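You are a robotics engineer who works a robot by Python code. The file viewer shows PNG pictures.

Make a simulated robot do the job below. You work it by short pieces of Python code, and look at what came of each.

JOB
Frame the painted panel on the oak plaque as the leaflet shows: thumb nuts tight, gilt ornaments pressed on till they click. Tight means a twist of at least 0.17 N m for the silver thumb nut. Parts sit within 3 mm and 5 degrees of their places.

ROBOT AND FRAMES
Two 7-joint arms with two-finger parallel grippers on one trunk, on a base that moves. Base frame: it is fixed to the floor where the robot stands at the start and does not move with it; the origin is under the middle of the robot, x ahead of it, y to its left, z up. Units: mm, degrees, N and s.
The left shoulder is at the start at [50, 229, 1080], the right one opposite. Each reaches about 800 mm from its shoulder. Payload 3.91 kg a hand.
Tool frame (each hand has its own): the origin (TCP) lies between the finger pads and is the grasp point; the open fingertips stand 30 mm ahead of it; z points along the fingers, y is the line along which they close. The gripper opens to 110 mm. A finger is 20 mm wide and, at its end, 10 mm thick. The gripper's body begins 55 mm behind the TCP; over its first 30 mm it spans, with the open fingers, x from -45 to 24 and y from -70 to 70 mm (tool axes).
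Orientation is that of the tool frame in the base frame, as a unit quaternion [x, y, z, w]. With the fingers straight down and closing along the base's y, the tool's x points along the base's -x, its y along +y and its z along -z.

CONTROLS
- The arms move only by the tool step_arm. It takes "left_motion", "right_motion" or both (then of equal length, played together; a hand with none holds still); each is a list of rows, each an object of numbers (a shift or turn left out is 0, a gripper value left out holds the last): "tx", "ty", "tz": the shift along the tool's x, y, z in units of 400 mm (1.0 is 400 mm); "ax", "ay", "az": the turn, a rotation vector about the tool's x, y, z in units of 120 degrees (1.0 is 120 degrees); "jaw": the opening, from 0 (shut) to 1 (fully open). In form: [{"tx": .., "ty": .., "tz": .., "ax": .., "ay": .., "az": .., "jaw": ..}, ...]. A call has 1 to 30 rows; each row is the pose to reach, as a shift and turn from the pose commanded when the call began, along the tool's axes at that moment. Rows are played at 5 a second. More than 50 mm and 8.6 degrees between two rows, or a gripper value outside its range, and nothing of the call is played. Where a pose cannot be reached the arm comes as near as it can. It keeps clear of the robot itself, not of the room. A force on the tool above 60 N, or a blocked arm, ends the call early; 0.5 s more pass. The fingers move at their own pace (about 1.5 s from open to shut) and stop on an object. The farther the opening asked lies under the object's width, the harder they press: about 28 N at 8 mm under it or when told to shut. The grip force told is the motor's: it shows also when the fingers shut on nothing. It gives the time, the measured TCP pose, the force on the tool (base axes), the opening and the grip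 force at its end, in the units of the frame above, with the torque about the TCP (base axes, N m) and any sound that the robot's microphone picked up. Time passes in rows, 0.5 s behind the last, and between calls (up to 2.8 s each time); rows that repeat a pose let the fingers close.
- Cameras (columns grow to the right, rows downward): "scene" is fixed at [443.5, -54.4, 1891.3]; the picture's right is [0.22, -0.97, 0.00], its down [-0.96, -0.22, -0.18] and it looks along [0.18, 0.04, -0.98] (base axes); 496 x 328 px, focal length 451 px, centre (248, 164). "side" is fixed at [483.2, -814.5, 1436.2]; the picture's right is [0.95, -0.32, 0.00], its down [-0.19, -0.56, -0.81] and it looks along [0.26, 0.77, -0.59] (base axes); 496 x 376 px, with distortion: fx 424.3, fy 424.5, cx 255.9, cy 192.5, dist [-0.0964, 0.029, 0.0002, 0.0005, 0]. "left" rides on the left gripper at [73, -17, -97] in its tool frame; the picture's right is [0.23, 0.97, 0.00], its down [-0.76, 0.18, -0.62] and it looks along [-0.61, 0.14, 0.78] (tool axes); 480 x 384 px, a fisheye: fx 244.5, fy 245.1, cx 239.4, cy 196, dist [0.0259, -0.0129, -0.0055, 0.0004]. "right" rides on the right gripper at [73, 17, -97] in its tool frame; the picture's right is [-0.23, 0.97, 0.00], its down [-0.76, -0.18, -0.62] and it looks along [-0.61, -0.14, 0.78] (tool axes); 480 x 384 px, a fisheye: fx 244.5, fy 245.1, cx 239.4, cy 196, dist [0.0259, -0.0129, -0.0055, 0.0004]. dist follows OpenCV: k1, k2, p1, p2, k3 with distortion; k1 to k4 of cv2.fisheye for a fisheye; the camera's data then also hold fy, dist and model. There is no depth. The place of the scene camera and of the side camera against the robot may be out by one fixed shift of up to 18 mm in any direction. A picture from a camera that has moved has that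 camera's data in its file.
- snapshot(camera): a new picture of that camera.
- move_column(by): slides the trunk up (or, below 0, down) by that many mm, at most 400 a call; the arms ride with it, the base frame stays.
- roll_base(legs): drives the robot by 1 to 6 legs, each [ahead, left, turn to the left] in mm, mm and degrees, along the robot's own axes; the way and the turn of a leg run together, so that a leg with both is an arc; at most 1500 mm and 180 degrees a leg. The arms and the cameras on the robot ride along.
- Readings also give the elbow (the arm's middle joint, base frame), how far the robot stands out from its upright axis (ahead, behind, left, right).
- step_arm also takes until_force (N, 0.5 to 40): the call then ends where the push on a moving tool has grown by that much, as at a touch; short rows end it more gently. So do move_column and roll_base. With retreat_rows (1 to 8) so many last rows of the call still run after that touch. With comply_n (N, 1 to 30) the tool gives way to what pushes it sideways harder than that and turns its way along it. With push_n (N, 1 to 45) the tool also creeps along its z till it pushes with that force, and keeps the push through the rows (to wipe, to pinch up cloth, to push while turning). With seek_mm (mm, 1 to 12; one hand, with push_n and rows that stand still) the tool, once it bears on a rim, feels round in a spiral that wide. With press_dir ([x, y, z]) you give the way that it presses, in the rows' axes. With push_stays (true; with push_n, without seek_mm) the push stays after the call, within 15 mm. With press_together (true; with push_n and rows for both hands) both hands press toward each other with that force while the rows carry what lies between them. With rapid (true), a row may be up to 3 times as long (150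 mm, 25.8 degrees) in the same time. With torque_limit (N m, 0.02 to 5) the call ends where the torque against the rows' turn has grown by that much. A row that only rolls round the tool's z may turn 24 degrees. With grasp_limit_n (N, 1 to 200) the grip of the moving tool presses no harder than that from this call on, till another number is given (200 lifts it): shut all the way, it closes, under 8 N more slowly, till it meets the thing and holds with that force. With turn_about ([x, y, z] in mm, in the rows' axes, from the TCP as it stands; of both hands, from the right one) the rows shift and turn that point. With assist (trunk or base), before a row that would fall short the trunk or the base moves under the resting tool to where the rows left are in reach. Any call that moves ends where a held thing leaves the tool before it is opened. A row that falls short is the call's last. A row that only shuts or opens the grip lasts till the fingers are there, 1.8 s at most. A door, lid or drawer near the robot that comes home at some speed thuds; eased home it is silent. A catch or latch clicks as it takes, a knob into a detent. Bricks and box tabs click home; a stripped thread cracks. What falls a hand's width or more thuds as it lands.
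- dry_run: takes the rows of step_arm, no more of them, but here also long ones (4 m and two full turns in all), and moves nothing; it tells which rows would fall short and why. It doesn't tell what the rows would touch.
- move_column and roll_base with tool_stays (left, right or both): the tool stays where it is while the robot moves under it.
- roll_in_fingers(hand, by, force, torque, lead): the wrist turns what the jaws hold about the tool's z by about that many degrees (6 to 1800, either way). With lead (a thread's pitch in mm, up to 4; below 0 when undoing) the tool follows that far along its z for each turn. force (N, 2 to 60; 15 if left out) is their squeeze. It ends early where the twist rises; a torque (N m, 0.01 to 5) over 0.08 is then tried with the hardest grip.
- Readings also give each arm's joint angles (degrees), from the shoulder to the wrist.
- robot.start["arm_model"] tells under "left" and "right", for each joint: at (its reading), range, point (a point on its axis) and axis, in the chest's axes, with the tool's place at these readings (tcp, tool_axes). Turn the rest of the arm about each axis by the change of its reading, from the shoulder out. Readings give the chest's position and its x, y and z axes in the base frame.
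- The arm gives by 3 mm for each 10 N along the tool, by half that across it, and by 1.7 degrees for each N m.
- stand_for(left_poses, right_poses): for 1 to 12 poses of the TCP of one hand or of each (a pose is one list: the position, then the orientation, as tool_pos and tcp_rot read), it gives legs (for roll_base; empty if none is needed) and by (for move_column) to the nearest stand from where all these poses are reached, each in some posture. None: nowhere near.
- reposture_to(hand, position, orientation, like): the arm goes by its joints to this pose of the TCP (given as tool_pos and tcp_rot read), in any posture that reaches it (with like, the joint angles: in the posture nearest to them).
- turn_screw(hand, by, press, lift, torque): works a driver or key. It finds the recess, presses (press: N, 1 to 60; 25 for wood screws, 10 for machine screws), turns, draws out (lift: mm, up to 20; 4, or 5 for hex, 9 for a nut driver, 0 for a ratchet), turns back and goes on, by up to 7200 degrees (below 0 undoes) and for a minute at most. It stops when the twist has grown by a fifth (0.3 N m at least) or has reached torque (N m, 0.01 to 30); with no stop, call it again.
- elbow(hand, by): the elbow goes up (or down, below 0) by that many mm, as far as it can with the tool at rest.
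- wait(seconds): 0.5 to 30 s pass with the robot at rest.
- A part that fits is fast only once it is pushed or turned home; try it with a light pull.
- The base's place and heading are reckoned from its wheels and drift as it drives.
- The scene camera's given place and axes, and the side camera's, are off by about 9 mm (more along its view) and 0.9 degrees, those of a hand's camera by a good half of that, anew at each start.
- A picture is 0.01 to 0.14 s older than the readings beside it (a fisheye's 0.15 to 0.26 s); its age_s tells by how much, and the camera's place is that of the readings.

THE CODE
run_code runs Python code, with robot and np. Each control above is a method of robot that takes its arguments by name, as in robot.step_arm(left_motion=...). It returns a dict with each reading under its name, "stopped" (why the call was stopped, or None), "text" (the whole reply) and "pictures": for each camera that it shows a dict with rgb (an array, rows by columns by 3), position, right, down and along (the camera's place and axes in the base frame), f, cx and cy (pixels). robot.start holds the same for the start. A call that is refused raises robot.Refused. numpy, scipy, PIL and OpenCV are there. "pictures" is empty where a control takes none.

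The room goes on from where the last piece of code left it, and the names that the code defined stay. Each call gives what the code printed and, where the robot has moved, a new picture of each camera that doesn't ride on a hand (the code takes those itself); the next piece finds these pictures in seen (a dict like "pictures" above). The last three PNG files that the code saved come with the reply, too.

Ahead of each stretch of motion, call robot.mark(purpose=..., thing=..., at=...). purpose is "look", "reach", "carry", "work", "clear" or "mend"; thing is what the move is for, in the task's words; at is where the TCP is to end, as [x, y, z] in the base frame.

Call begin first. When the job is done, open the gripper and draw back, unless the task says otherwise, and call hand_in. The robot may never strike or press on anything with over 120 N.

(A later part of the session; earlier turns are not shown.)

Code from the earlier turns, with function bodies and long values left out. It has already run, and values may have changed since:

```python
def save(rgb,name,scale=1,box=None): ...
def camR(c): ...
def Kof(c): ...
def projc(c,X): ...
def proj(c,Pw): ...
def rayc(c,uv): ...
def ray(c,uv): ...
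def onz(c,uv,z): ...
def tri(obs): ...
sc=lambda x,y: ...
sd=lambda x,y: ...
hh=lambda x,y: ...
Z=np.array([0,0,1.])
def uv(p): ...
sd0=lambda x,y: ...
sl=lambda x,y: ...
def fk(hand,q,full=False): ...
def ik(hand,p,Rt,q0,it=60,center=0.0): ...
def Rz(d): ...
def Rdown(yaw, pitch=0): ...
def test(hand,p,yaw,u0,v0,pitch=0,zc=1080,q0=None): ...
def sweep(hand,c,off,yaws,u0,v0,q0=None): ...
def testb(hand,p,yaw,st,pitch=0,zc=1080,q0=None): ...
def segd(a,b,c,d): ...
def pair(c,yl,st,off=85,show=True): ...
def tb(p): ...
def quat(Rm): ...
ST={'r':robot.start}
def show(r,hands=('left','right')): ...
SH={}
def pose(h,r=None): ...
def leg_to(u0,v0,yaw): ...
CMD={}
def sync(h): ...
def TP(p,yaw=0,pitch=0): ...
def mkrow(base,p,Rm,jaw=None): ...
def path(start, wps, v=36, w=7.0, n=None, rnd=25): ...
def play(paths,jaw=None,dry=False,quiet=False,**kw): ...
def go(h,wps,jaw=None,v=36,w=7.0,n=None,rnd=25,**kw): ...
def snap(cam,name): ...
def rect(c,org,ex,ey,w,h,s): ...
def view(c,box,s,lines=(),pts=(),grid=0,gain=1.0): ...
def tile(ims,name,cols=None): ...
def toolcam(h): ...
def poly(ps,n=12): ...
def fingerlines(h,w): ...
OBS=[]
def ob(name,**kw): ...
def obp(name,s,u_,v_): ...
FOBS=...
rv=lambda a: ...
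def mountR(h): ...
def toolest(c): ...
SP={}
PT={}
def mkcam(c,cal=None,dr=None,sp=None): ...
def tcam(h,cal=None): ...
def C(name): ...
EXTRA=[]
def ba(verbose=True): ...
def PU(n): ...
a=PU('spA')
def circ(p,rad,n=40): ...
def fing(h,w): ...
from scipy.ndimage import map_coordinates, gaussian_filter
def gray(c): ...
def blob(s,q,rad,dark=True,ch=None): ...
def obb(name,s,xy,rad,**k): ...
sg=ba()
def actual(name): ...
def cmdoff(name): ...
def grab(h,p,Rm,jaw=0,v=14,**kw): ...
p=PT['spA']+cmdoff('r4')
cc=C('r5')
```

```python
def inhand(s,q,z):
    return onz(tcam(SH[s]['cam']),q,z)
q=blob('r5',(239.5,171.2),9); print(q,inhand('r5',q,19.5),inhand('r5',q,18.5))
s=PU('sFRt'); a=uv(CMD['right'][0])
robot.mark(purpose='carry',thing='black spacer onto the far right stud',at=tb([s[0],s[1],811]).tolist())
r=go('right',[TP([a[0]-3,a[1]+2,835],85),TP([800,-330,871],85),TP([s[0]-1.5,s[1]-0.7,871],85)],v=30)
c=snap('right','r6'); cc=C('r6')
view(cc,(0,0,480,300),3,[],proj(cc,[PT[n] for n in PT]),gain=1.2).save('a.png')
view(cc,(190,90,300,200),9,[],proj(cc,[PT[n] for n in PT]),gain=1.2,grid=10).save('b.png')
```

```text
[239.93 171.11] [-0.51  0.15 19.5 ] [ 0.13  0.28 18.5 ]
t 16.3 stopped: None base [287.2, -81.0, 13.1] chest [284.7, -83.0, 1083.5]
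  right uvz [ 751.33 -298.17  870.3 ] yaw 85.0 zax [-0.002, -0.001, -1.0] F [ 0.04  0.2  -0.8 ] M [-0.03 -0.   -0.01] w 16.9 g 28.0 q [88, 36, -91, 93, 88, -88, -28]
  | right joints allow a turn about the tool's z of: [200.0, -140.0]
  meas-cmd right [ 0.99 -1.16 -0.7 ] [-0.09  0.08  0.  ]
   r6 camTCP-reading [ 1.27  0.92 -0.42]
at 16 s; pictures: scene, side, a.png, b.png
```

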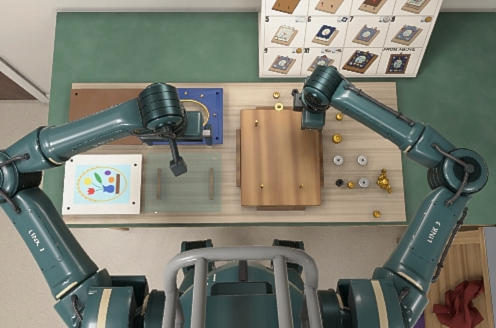

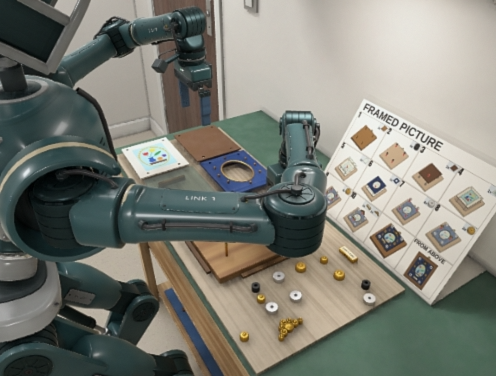

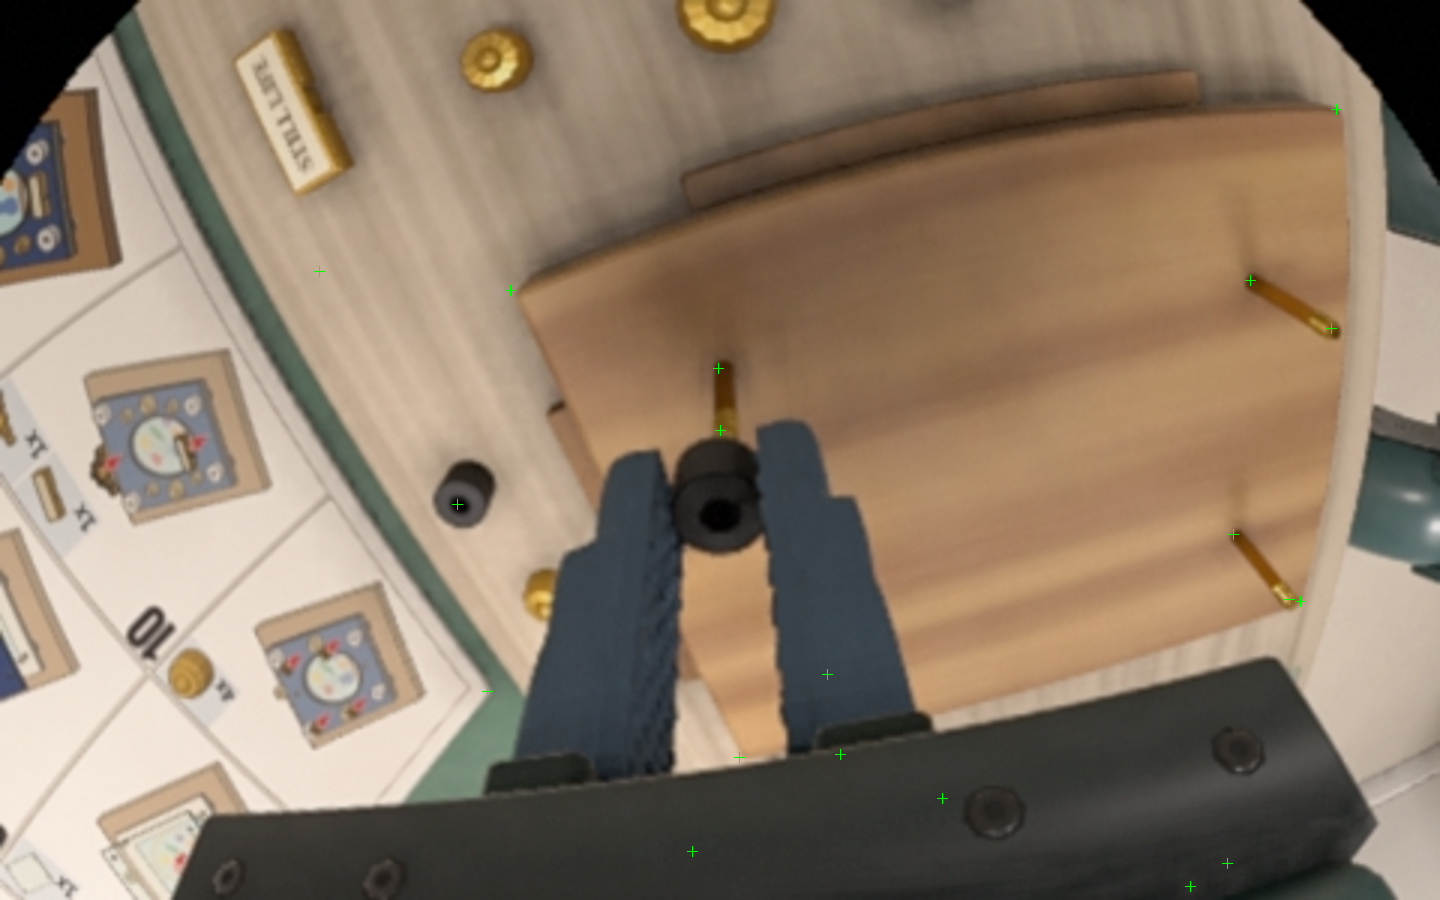

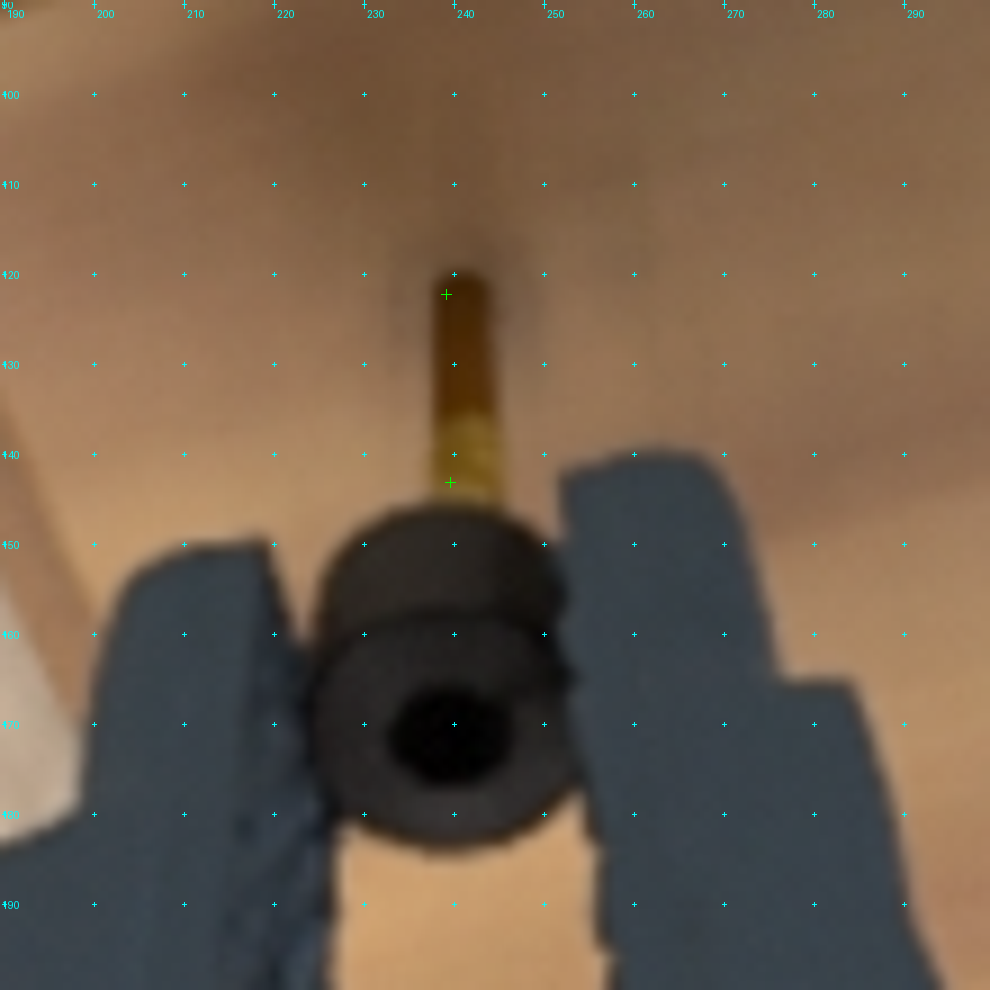

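```python
tile([view(cc,(405,80,455,125),14,[],proj(cc,[PT[n] for n in PT]),gain=1.2,grid=5),view(cc,(400,168,450,213),14,[],proj(cc,[PT[n] for n in PT]),gain=1.2,grid=5)],'a.png')
obp('sFRb','r6',240.7,122.4); ob('sNRb',r6=(1253,281)); ob('sNLb',r6=(1236,536)); ob('sNRt',r6=(1333,331)); ob('sNLt',r6=(1290,601))
obb('spB','r6',(461,505),6)
SN=['sFL','sFR','sNL','sNR']
def con_studs(g):
    o=[]
    for n in SN: o+=list((g(n+'t')-g(n+'b'))[:2]/0.15)
    for n in SN[1:]: o+=[(g(n+'t')[2]-g('sFLt')[2])/0.2,(g(n+'b')[2]-g('sFLb')[2])/0.2]
    for n in('spB','spC','spD'): o+=[(g(n)[2]-g('spA')[2])/0.2]
    for n in('nB','nC','nD'): o+=[(g(n)[2]-g('nA')[2])/0.2]
    return np.array(o)
EXTRA[:]=[con_studs]
sg=ba()
for n in PT:
    if n[0] in 'sn': print(n,uv(PT[n]),sg[n])
print('stud in tool',inhand('r6',(240.7,122.4),actual('r6')[0][2]-PT['sFRb'][2]),'spacer',inhand('r6',blob('r6',(239.5,171.2),9),19.3))
for n in('r3','r4','r6'): print(n,uv(cmdoff(n)))
```

```text
spB r6 [459.89 505.36] (461, 505)
left [ 1.2  -2.08  2.15  0.16  0.17  0.3 ] +- [0.39 0.39 0.44 0.15 0.13 0.1 ]
right [-3.17 -2.04  6.7   0.47 -0.52 -0.25] +- [0.31 0.38 0.34 0.11 0.14 0.09]
scene [ 7.17  7.07 -5.83 -0.58 -0.67  0.28] +- [6.51 5.95 2.48 0.34 0.27 0.11]
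side [9.64 6.69 6.73 0.16 0.58 0.71] +- [2.99 2.07 3.35 0.18 0.16 0.14]
drift {0: array([-0.66,  2.29,  0.26])}
l2 rms 0.25 [ 0.13 -0.07  0.44 -0.01 -0.01  0.05] []
le0 rms 0.26 [ 0.26 -0.12  0.08 -0.   -0.04 -0.05] []
r1 rms 0.36 [-0.21  0.6  -0.29 -0.   -0.06  0.15] [('nA', [1.3, 0.6])]
r2 rms 0.28 [-0.22  0.48 -0.    0.06  0.05  0.06] []
r3 rms 0.25 [-1.01 -0.01  0.13 -0.05  0.04 -0.01] []
r4 rms 0.28 [ 0.54 -0.27 -0.14  0.03 -0.02 -0.06] []
r6 rms 0.22 [ 0.52 -0.16 -0.21  0.01 -0.02  0.  ] []
ri0 rms 0.22 [-0.05 -0.48 -0.01 -0.1  -0.01 -0.07] []
sc0 rms 0.26  []
si0 rms 0.28  []
[ 0.13 -0.74  0.21  0.96  0.69 -1.02 -0.58  0.17] [-0.29 -0.57  1.15  0.94  0.01 -0.2  -0.15  0.69 -1.19  0.47  1.17 -0.98]
nA [ 789.8  -531.22  767.17] [0.73 0.8  0.75]
nB [ 663.73 -386.43  767.2 ] [0.69 0.58 0.75]
nC [ 664.39 -448.14  767.16] [0.81 0.73 0.77]
nD [ 606.94 -448.54  767.19] [0.86 0.76 0.77]
sFLb [ 749.85 -176.32  777.8 ] [0.69 0.66 0.68]
sFLt [ 749.84 -176.33  815.45] [0.69 0.66 0.64]
sFRb [ 751.48 -295.92  777.77] [0.47 0.5  0.68]
sFRt [ 751.49 -295.93  815.46] [0.49 0.51 0.65]
sNLb [ 590.86 -190.35  777.78] [0.57 0.69 0.69]
sNLt [ 590.86 -190.4   815.39] [0.57 0.69 0.64]
sNRb [ 592.02 -285.72  777.81] [0.58 0.61 0.69]
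sNRt [ 592.02 -285.7   815.52] [0.58 0.61 0.64]
spA [ 846.32 -361.85  770.95] [0.52 0.45 0.73]
spB [ 843.85 -278.36  770.95] [0.52 0.59 0.73]
spC [ 809.6  -497.49  770.93] [0.69 0.67 0.75]
spD [ 606.01 -387.29  770.97] [0.87 0.76 0.75]
stud in tool [-2.11  1.25 92.1 ] spacer [-0.36  0.1  19.3 ]
r3 [-0.18 -1.28  0.  ]
r4 [-1.59 -0.72  1.24]
r6 [-2.06  0.98  1.13]
at 16 s; pictures: a.png
```

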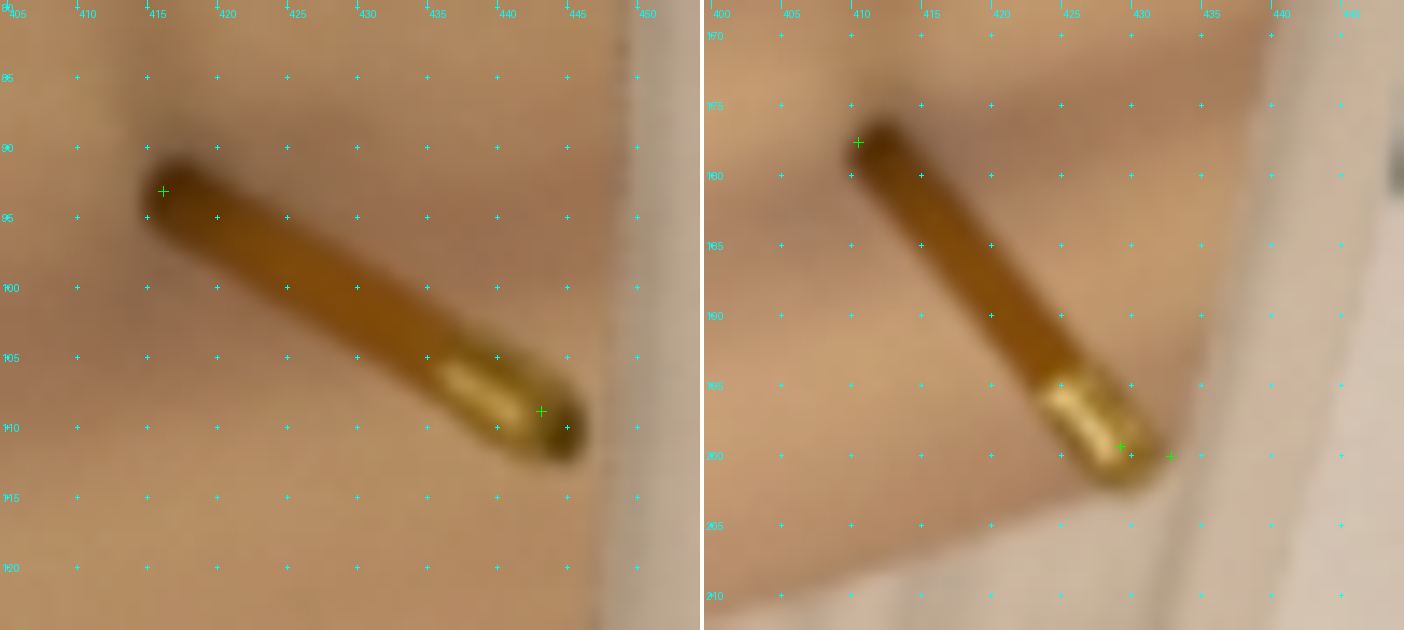

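```python
def lower_on(h,shot,target,held,zend,zpre,force=5):
    # target: world point of stud; held: part's axis point in tool frame; zend/zpre: true TCP heights
    pa,Ra=actual(shot); off=SH[shot]['cp']-pa
    p=np.array(target,float)-Ra@np.array(held); p=p+off; Rm=CMD[h][1]
    p1=p.copy(); p1[2]=zpre+off[2]; p2=p.copy(); p2[2]=zend+off[2]
    return go(h,[(p1,Rm),(p2,Rm)],v=8,rnd=2,until_force=force)
r=lower_on('right','r6',PT['sFRt'],[-0.36,0.1,33.3],810.6,856)
c=snap('right','r7'); cc=C('r7')
view(cc,(150,90,350,260),5,[],proj(cc,[PT[n] for n in PT]),gain=1.5,grid=10).save('a.png')
```

```text
t 19.2 stopped: None base [287.2, -80.9, 13.1] chest [283.6, -84.0, 1084.4]
  right uvz [ 749.9  -294.06  811.7 ] yaw 85.0 zax [-0.002, -0.001, -1.0] F [0.14 0.17 1.2 ] M [-0.   -0.01 -0.01] w 16.9 g 28.2 q [82, 35, -94, 91, 84, -82, -28]
  | right joints allow a turn about the tool's z of: [200.0, -140.0]
  meas-cmd right [ 0.37  1.22 -0.03] [-0.09  0.08  0.  ]
   r7 camTCP-reading [ 2.79 -1.89 -1.32]
at 19 s; pictures: scene, side, a.png
```

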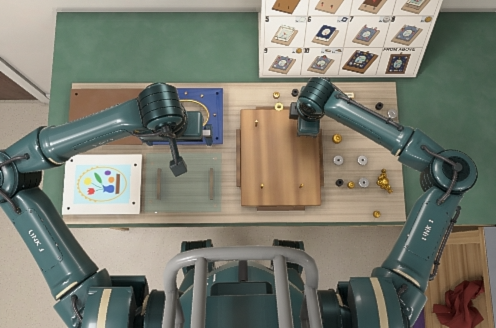

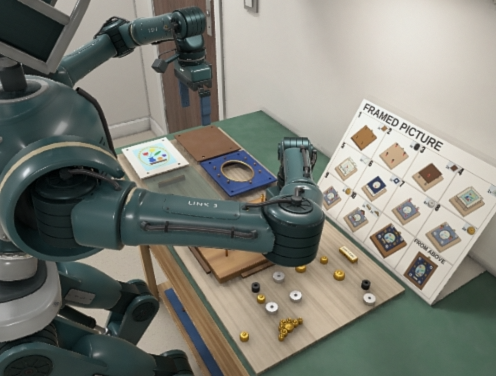

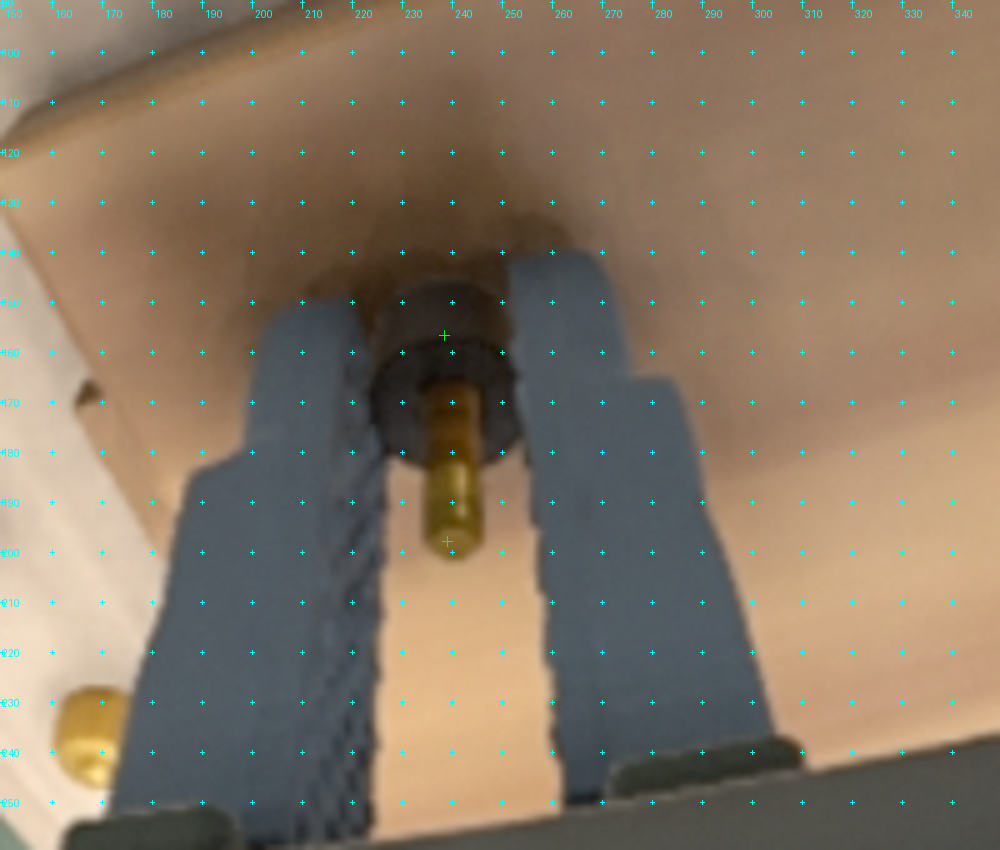

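```python
obp('sFRt','r7',240.2,198.0)
OFF={'right':tb([-1.4,-0.4,0.7])}
def W(h,p,yaw,pitch=0):
    a,b=TP(p,yaw,pitch); return a+OFF[h],b
def here(h): return uv(CMD[h][0]-OFF[h])
def rowsgo(h,rows,**kw):
    r=robot.step_arm(**{h+'_motion':[mkrow(CMD[h],a,b,j) for a,b,j in rows]},**kw); show(r,(h,)); CMD[h]=rows[-1][:2]
    e=pose(h)[0]-CMD[h][0]
    if r['stopped'] or kw.get('push_n') or np.linalg.norm(e)>5: sync(h); print('  resync',uv(e))
    else: print('  meas-cmd',uv(e))
    return r
def release_up(h,jaw,dz):
    p,Rm=CMD[h]
    return [(p,Rm,jaw)]
def pick(h,wps,jaw,open_first=True,v=30,close=True,jaw_way=None,w=7.5,**kw):
    rows=[(CMD[h][0],CMD[h][1],jaw)] if open_first else []
    pl=path(CMD[h],wps,v=v,w=w,rnd=14)
    for i,(a,b) in enumerate(pl): rows.append((a,b,jaw if (jaw_way is None or i<3) else jaw_way))
    if close: rows+=[(pl[-1][0],pl[-1][1],rows[-1][2]),(pl[-1][0],pl[-1][1],0)]
    print(len(rows),'rows'); return rowsgo(h,rows,**kw)
b=PU('spB'); a=here('right')
robot.mark(purpose='reach',thing='second black spacer',at=tb([b[0],b[1],790]).tolist())
r=pick('right',[W('right',[a[0],a[1],862],85),W('right',[b[0]-15,b[1]-3,850],85),W('right',[b[0],b[1],825],85),W('right',[b[0],b[1],790],85)],34,v=26)
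c=snap('right','r8'); cc=C('r8')
q=blob('r8',(239.5,171.2),9); print(q,inhand('r8',q,19.0))
view(cc,(150,90,350,260),5,[],[q],gain=1.5,grid=10).save('a.png')
```

```text
14 rows
t 23.1 stopped: None base [287.2, -80.9, 13.1] chest [284.9, -83.8, 1077.6]
  right uvz [ 844.34 -279.36  791.6 ] yaw 85.0 zax [0.003, -0.0, -1.0] F [-0.63 -0.06  0.2 ] M [-0.02  0.04  0.  ] w 16.4 g 28.3 q [82, 20, -94, 59, 86, -80, -44]
  | right joints allow a turn about the tool's z of: [220.0, -120.0]
  meas-cmd [ 1.89 -0.6   0.9 ]
   r8 camTCP-reading [-0.28  0.41  1.83]
[240.48 171.76] [-0.68  0.39 19.  ]
at 23 s; pictures: scene, side, a.png
```

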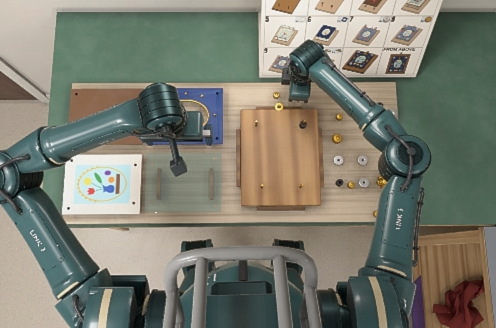

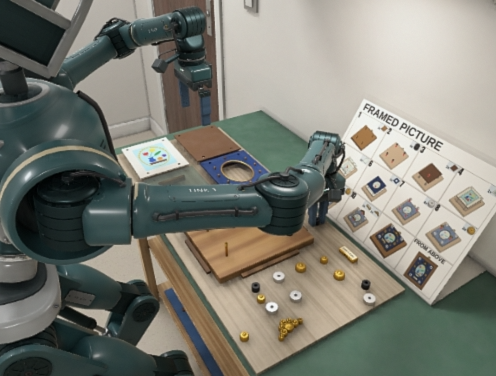

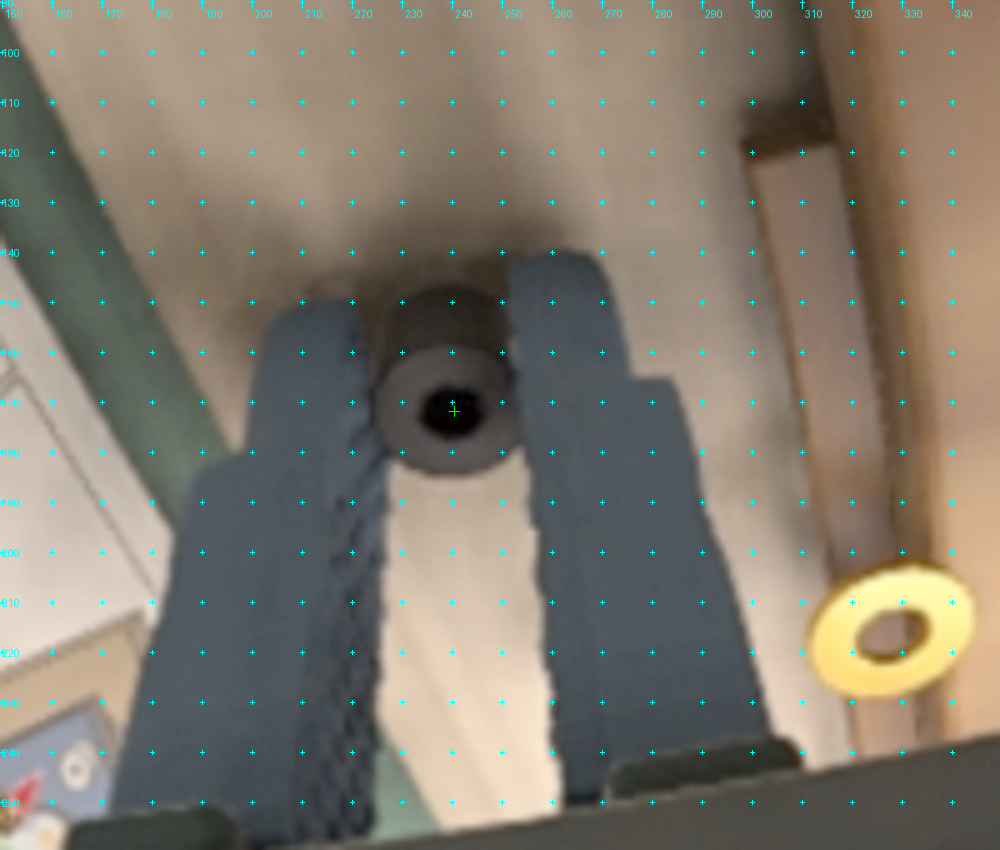

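```python
s=PU('sFLt'); a=here('right')
robot.mark(purpose='carry',thing='black spacer onto the far left stud',at=tb([s[0],s[1],811]).tolist())
r=go('right',[W('right',[a[0]-3,a[1]+2,835],85),W('right',[800,-230,871],85),W('right',[s[0],s[1]-0.5,871],85)],v=30)
c=snap('right','r9'); cc=C('r9')
view(cc,(0,0,480,300),3,[],proj(cc,[PT[n] for n in PT]),gain=1.2).save('a.png')
view(cc,(215,105,265,155),16,[],proj(cc,[PT[n] for n in PT]),gain=1.2,grid=5).save('b.png')
```

```text
t 25.4 stopped: None base [287.2, -80.9, 13.1] chest [285.0, -84.3, 1074.0]
  right uvz [ 748.21 -177.84  871.8 ] yaw 85.0 zax [0.002, -0.003, -1.0] F [-0.5 -0.4  0.6] M [-0.04 -0.02  0.  ] w 16.4 g 27.6 q [89, 18, -91, 84, 89, -89, -18]
  | right joints allow a turn about the tool's z of: [190.0, -150.0]
  meas-cmd right [-0.23 -0.61  0.1 ] [-0.15 -0.17  0.  ]
   r9 camTCP-reading [ 1.38 -0.04 -0.47]
at 25 s; pictures: scene, side, a.png, b.png
```

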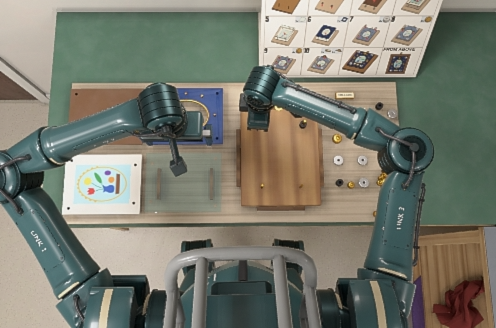

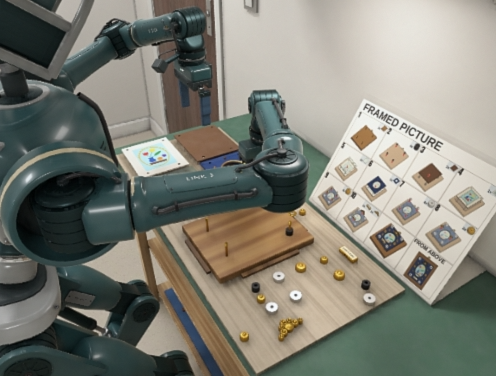

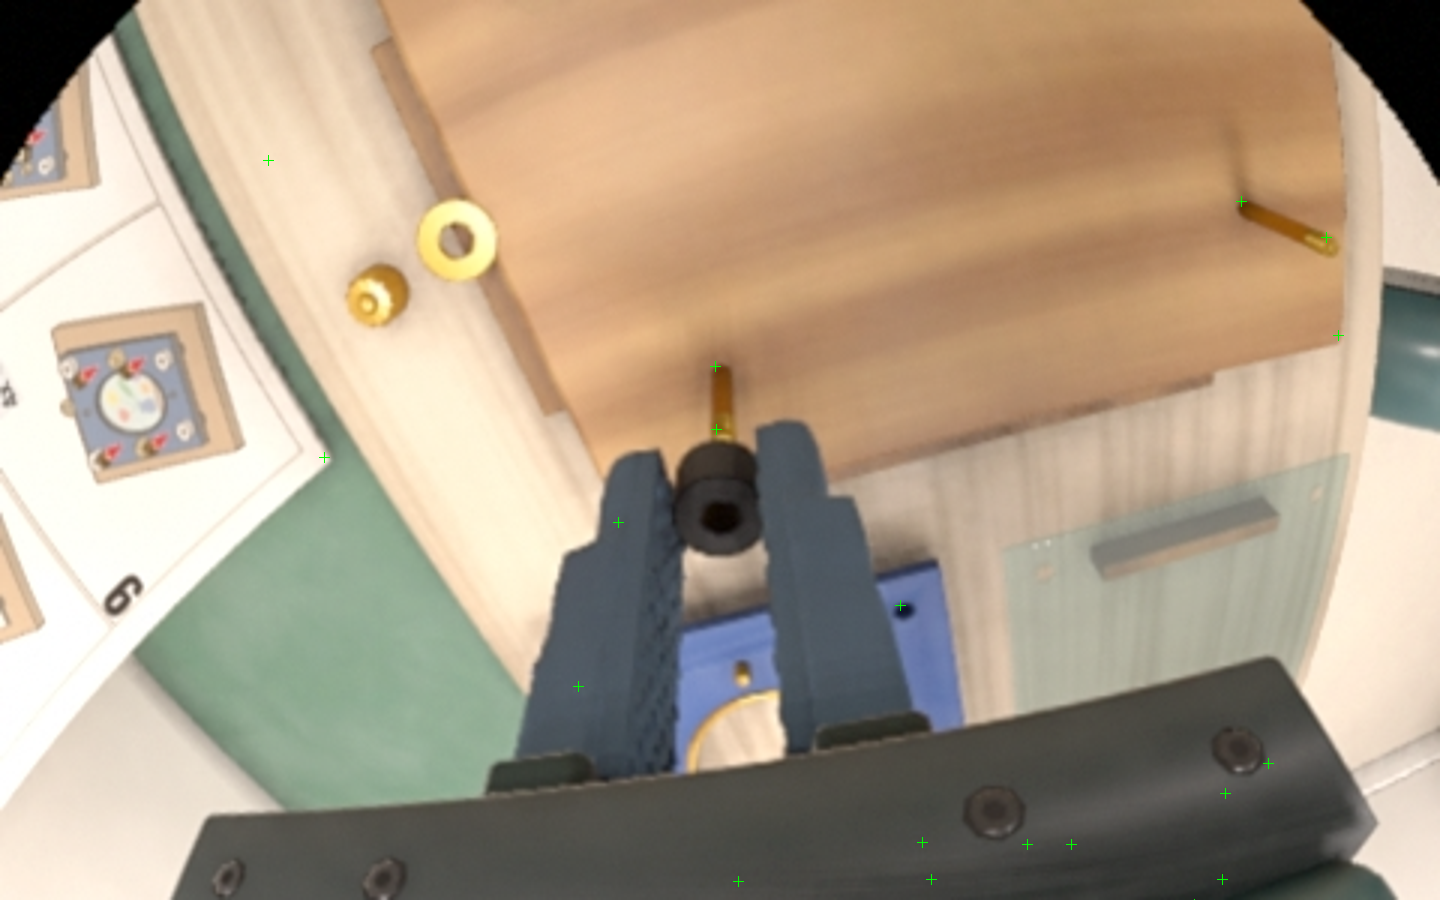

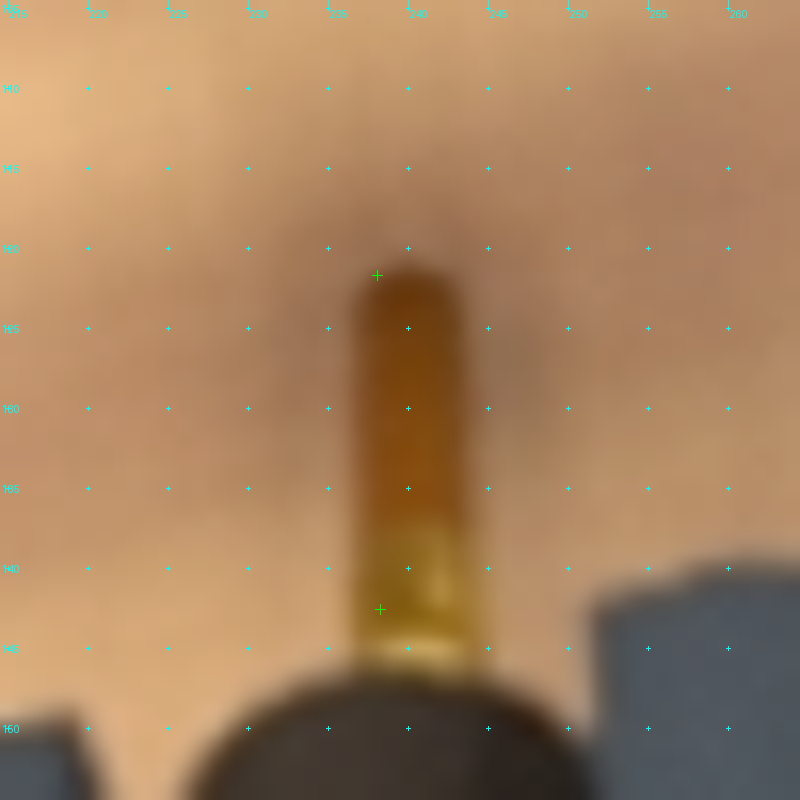

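```python
obp('sFLb','r9',240.0,124.0); ob('sNLb',r9=(1246,209)); ob('sNLt',r9=(1331,247)); ob('fNR',r9=(904,609)); ob('lBL',r9=(331,459))
ob('gFR',r9=(1045,572),l2=(592,249),le0=(545,652),sc0=(700,634)); ob('gNR',r9=(1318,493),le0=(514,495),sc0=(700,824))
ob('gFL',l2=(927,302),le0=(791,640),sc0=(447,656)); ob('gNL',l2=(990,119),le0=(799,512),sc0=(441,806))
sg=ba(False)
for n in PT:
    if n[0] in 'sg': print(n,uv(PT[n]),sg[n])
print(SP['r9'],uv(cmdoff('r9')))
print('stud in tool',inhand('r9',(240.0,124.0),actual('r9')[0][2]-PT['sFLb'][2]))
r=lower_on('right','r9',PT['sFLt'],[-0.8,0.1,33.3],810.6,856)
c=snap('right','r10'); cc=C('r10')
view(cc,(150,90,350,260),5,[],proj(cc,[PT[n] for n in PT]),gain=1.5,grid=10).save('a.png')
```

```text
sFLb [ 749.62 -175.58  777.84] [0.49 0.54 0.63]
sFLt [ 749.61 -175.61  815.57] [0.5  0.54 0.56]
sFRb [ 751.19 -295.62  777.8 ] [0.38 0.43 0.64]
sFRt [ 751.19 -295.63  815.57] [0.38 0.44 0.58]
sNLb [ 590.44 -189.55  777.82] [0.51 0.56 0.64]
sNLt [ 590.44 -189.6   815.54] [0.51 0.56 0.57]
sNRb [ 591.6  -285.27  777.85] [0.52 0.54 0.64]
sNRt [ 591.6  -285.25  815.63] [0.53 0.54 0.58]
spA [ 846.14 -361.7   770.84] [0.49 0.43 0.7 ]
spB [ 843.7  -278.13  770.83] [0.48 0.56 0.7 ]
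spC [ 809.39 -497.44  770.82] [0.67 0.63 0.72]
spD [ 605.64 -386.95  770.86] [0.84 0.7  0.72]
gFL [649.33  84.92 775.03] [1.05 1.18 2.18]
gFR [664.69 -74.31 773.84] [0.62 0.71 0.97]
gNL [555.22  83.5  773.5 ] [0.91 1.09 1.97]
gNR [545.02 -75.83 773.71] [0.86 0.84 1.04]
[ 0.74 -0.95 -0.24 -0.01 -0.1   0.05] [-0.88  1.62  0.33]
stud in tool [-3.85  0.26 93.53]
t 27.2 stopped: stopped in row 6 (right hand): the force on the tool changed by as much as was asked; the commanded pose now lies on the row's line, as far along as the tool got base [287.2, -80.9, 13.1] chest [284.9, -84.4, 1074.0]
  right uvz [ 748.23 -174.57  852.1 ] yaw 85.0 zax [0.003, -0.0, -1.0] F [0.48 0.3  0.1 ] M [-0.01  0.01 -0.01] w 16.4 g 27.9 q [87, 17, -92, 84, 87, -87, -18]
  | right joints allow a turn about the tool's z of: [190.0, -150.0]
  | stopped in row 6 (right hand): the force on the tool changed by as much as was asked; the commanded pose now lies on the row's line, as far along as the tool got
  resync right [-0.42  0.13 41.17]
   r10 camTCP-reading [ 1.12  1.63 -0.27]
at 27 s; pictures: scene, side, a.png
```

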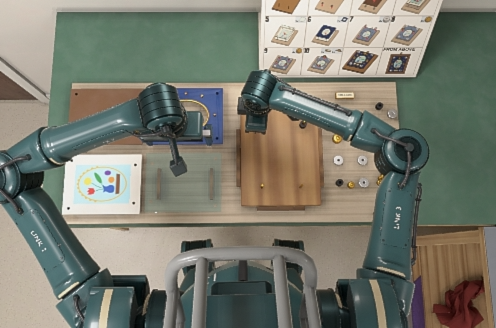

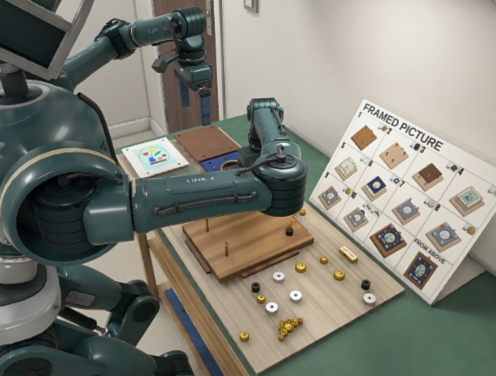

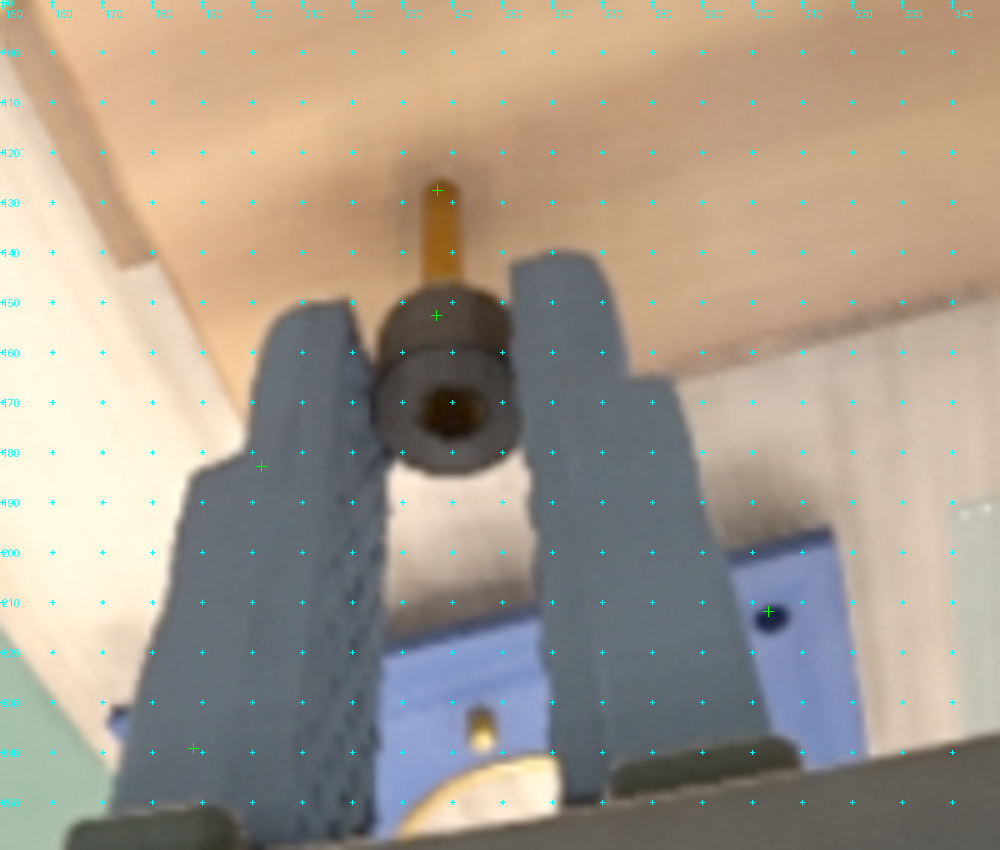

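```python
def studfit(s,q0,L=14):
    # fit the dark stud's foot: returns centre of its base circle
    c=SH[s]; g=np.asarray(c['rgb'],float)[:,:,2]
    ys=np.arange(q0[1]+2,q0[1]+L); xs=np.arange(q0[0]-8,q0[0]+8.01,.1); cs=[];ws=[]
    for y in ys:
        I=map_coordinates(g,[0*xs+y,xs],order=3); lo=I.min(); i0=I.argmin()
        a=np.where(I[:i0]>(lo+I[:15].mean())/2)[0][-1]; b=i0+np.where(I[i0:]>(lo+I[-15:].mean())/2)[0][0]
        cs.append((xs[a]+xs[b])/2); ws.append(xs[b]-xs[a])
    k=np.polyfit(ys,cs,1); wd=np.polyval(np.polyfit(ys,ws,1),q0[1])
    yy=np.arange(q0[1]-7,q0[1]+4,.1); I=map_coordinates(g,[yy,np.polyval(k,yy)],order=3)
    top=yy[np.where(I<(I[:12].mean()+I[-20:].mean())/2)[0][0]]
    y=top+wd/2*0.92
    return np.array([np.polyval(k,y),y]),wd
for s_,q0 in (('r6',(240.7,122.4)),('r9',(240,124)),('r10',(237.7,128.6))):
    q,wd=studfit(s_,q0,10); z=actual(s_)[0][2]-777.8
    print(s_,q,round(wd,2),inhand(s_,q,z))
print('r7 tip',inhand('r7',(240.2,198.0),811-815.6))
t=tcam('right')
tile([view(SH[s_],(215,115,265,205),9,[proj(t,circ([x,.1,19.3],8.5)),proj(t,circ([x,.1,33.3],8.5)),proj(t,circ([x,.1,19.3],3.5))],gain=1.8,grid=10) for s_,x in(('r6',-.36),('r7',-.36),('r10',-.8))],'a.png')
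```

```text
r6 [240.85 122.73] 6.58 [-2.39  1.27 92.17]
r9 [240.17 124.36] 6.87 [-4.2   0.32 93.57]
r10 [237.69 128.72] 7.21 [ 0.7  -0.64 74.14]
r7 tip [ 0.72  0.23 -4.6 ]
at 27 s; pictures: a.png
```

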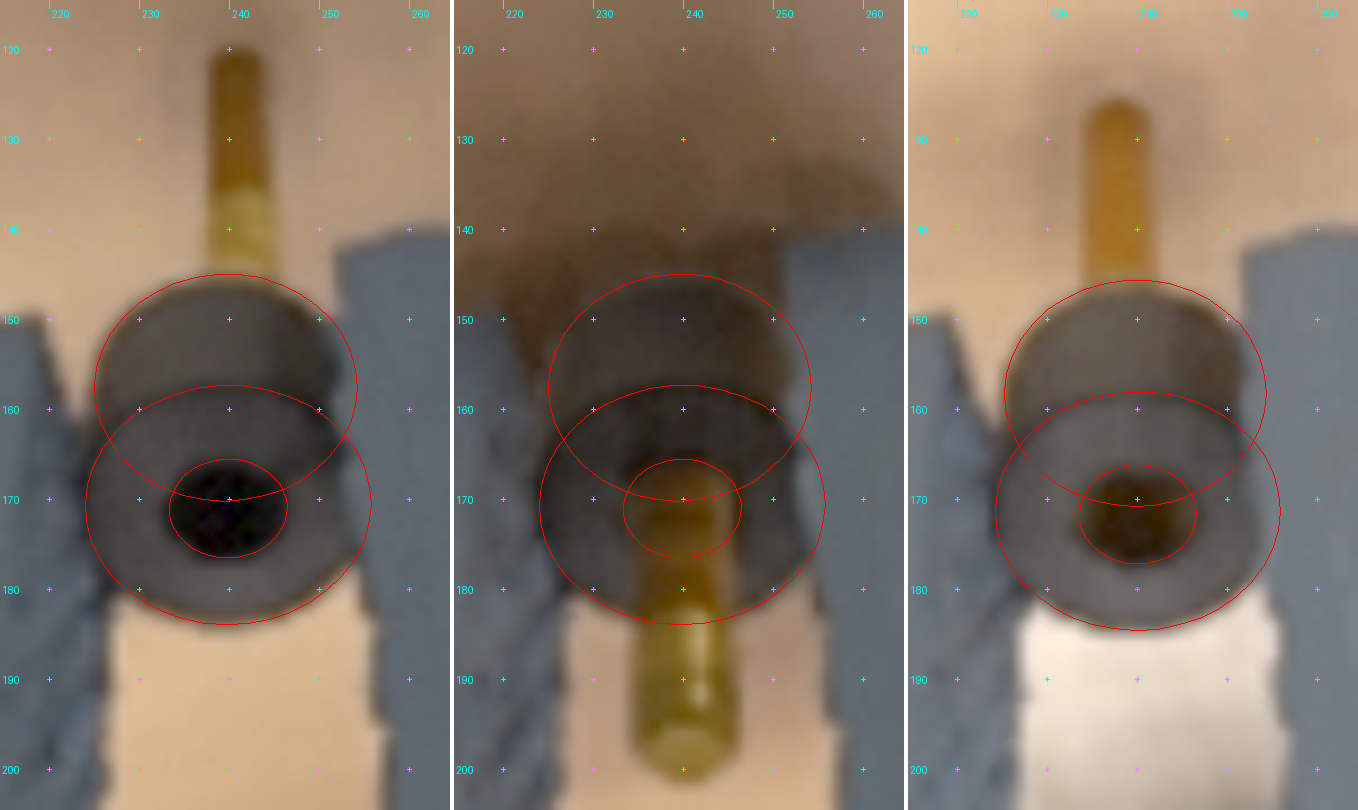

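```python
p,Rm=CMD['right']; d=Rm@np.array([1.6,-0.7,0]); d[2]=0
p1=p+d; p2=p1.copy(); p2[2]=811.0
rows=[(p1,Rm,None)]*2+[(a,b,None) for a,b in path((p1,Rm),[(p2,Rm)],v=8)]
r=rowsgo('right',rows,until_force=5)
c=snap('right','r11'); cc=C('r11')
view(cc,(150,90,350,260),5,[],proj(cc,[PT[n] for n in PT]),gain=1.5,grid=10).save('a.png')
```

```text
t 29.7 stopped: None base [287.2, -81.0, 13.1] chest [284.9, -84.4, 1074.1]
  right uvz [ 748.35 -176.75  810.7 ] yaw 85.0 zax [0.002, -0.003, -1.0] F [-1.23 -0.44  2.7 ] M [-0.04  0.01  0.01] w 16.4 g 28.1 q [83, 17, -94, 82, 84, -84, -19]
  | right joints allow a turn about the tool's z of: [190.0, -150.0]
  meas-cmd [-0.43 -0.53 -0.3 ]
   r11 camTCP-reading [ 1.51  1.47 -0.07]
at 30 s; pictures: scene, side, a.png
```

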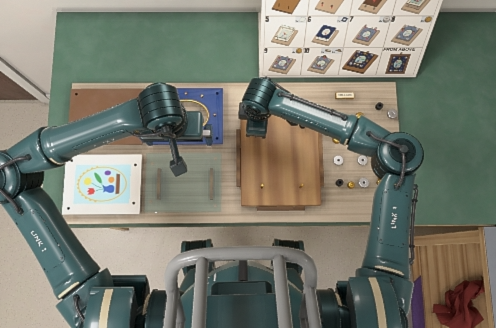

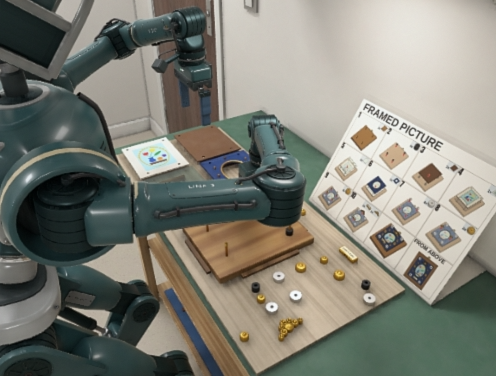

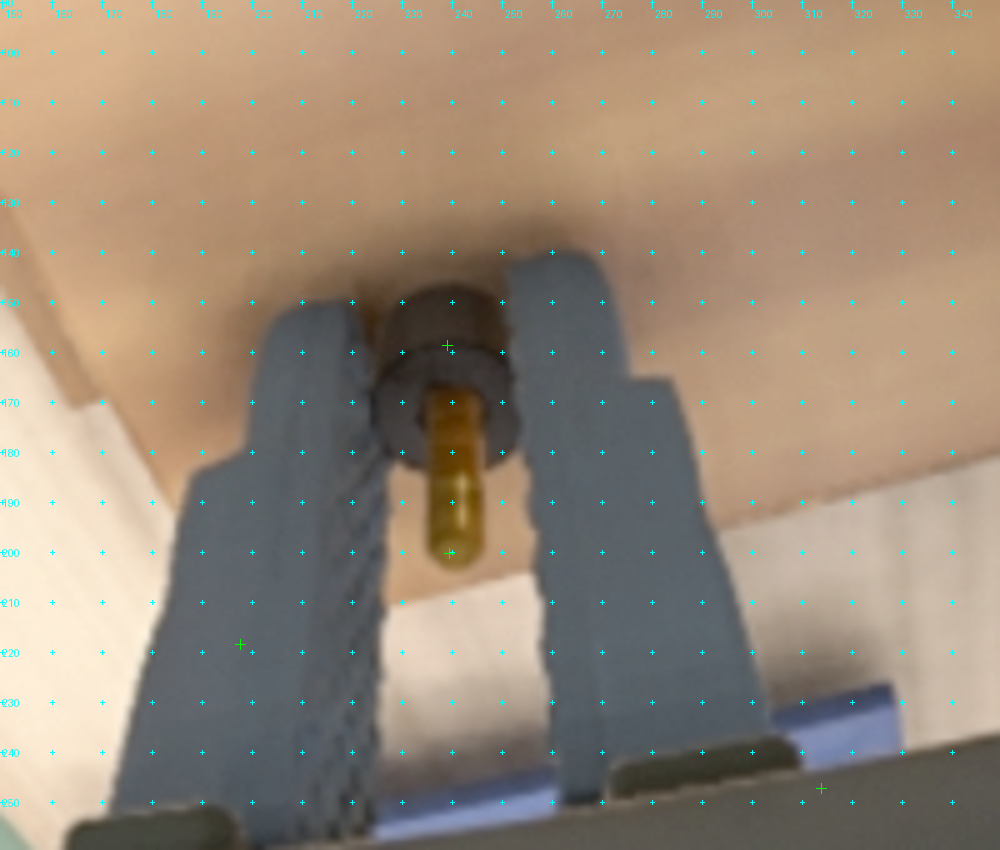

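```python
obp('sFLt','r11',240.5,199.6)
OFF['right']=tb([-0.6,0,0.3])
b=PU('spD'); a=here('right')
robot.mark(purpose='reach',thing='third black spacer',at=tb([b[0],b[1],790]).tolist())
r=pick('right',[W('right',[a[0],a[1],868],85),W('right',[b[0]+25,b[1]+35,864],85),W('right',[b[0],b[1],830],85),W('right',[b[0],b[1],790],85)],34,v=32)
c=snap('right','r12'); cc=C('r12')
t=tcam('right')
view(cc,(150,90,350,260),5,[proj(t,circ([0,.1,19.3],8.5)),proj(t,circ([0,.1,19.3],3.5))],[],gain=1.5,grid=10).save('a.png')
```

```text
19 rows
t 34.7 stopped: None base [287.2, -80.9, 13.1] chest [284.2, -84.2, 1075.2]
  right uvz [ 605.88 -385.02  789.2 ] yaw 85.0 zax [-0.003, 0.0, -1.0] F [-0.1 -0.9 -0.3] M [ 0.02 -0.04  0.01] w 17.0 g 28.3 q [78, 64, -97, 126, 75, -79, -21]
  | right joints allow a turn about the tool's z of: [190.0, -150.0]
  meas-cmd [ 0.84  1.93 -1.1 ]
   r12 camTCP-reading [ 0.87 -0.19 -1.53]
at 35 s; pictures: scene, side, a.png
```

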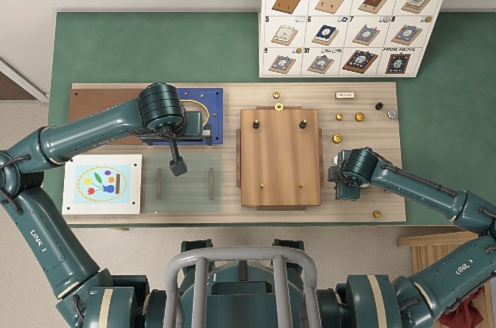

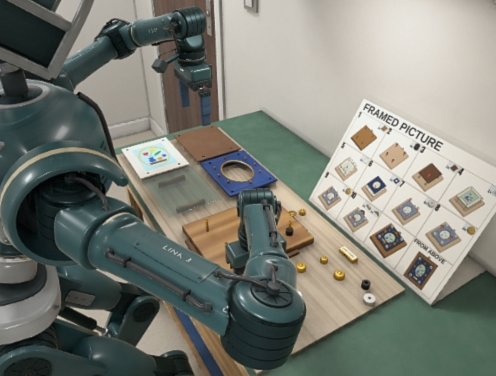

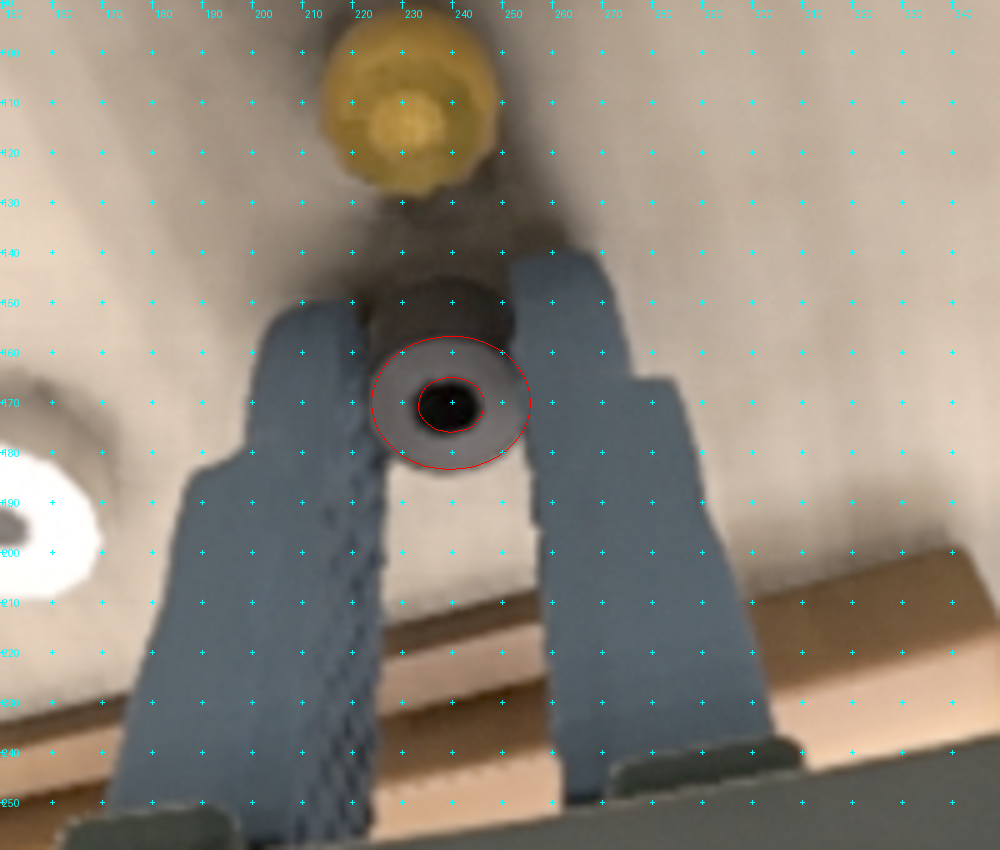

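```python
HELD=inhand('r12',(239.0,171.0),17.9); print(HELD)
s=PU('sNRt'); a=here('right')
robot.mark(purpose='carry',thing='black spacer onto the near right stud',at=tb([s[0],s[1],811]).tolist())
r=go('right',[W('right',[a[0],a[1]+2,832],85),W('right',[s[0]+3,s[1]-45,862],85),W('right',[s[0],s[1]+0.5,856],85)],v=26,rnd=15)
c=snap('right','r13'); cc=C('r13')
q0=proj(cc,PT['sNRb'])[0]; q,wd=studfit('r13',q0+[0,1],10); z=actual('r13')[0][2]-777.8
print(q0,q,wd,inhand('r13',q,z))
view(cc,(0,0,480,300),3,[],proj(cc,[PT[n] for n in PT]),gain=1.2).save('a.png')
view(cc,(215,110,265,190),10,[proj(t,circ(HELD,8.5)),proj(t,circ(HELD,3.5)),proj(t,circ(HELD+[0,0,14],8.5))],[q],gain=1.4,grid=5).save('b.png')
```

```text
[ 0.7  -0.14 17.9 ]
t 36.9 stopped: None base [287.2, -81.0, 13.1] chest [283.4, -84.1, 1072.3]
  right uvz [ 590.52 -285.3   855.9 ] yaw 85.0 zax [-0.002, 0.006, -1.0] F [-0.12 -0.08  0.2 ] M [-0.01 -0.01  0.  ] w 17.0 g 28.1 q [86, 47, -91, 130, 85, -88, -1]
  | right joints allow a turn about the tool's z of: [170.0, -170.0]
  meas-cmd right [-0.47 -0.55 -0.4 ] [0.31 0.18 0.  ]
   r13 camTCP-reading [ 1.6   0.51 -1.01]
[237.95 127.31] [240.02 129.86] 7.294047619047205 [-2.    0.51 77.48]
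at 37 s; pictures: scene, side, a.png, b.png
```

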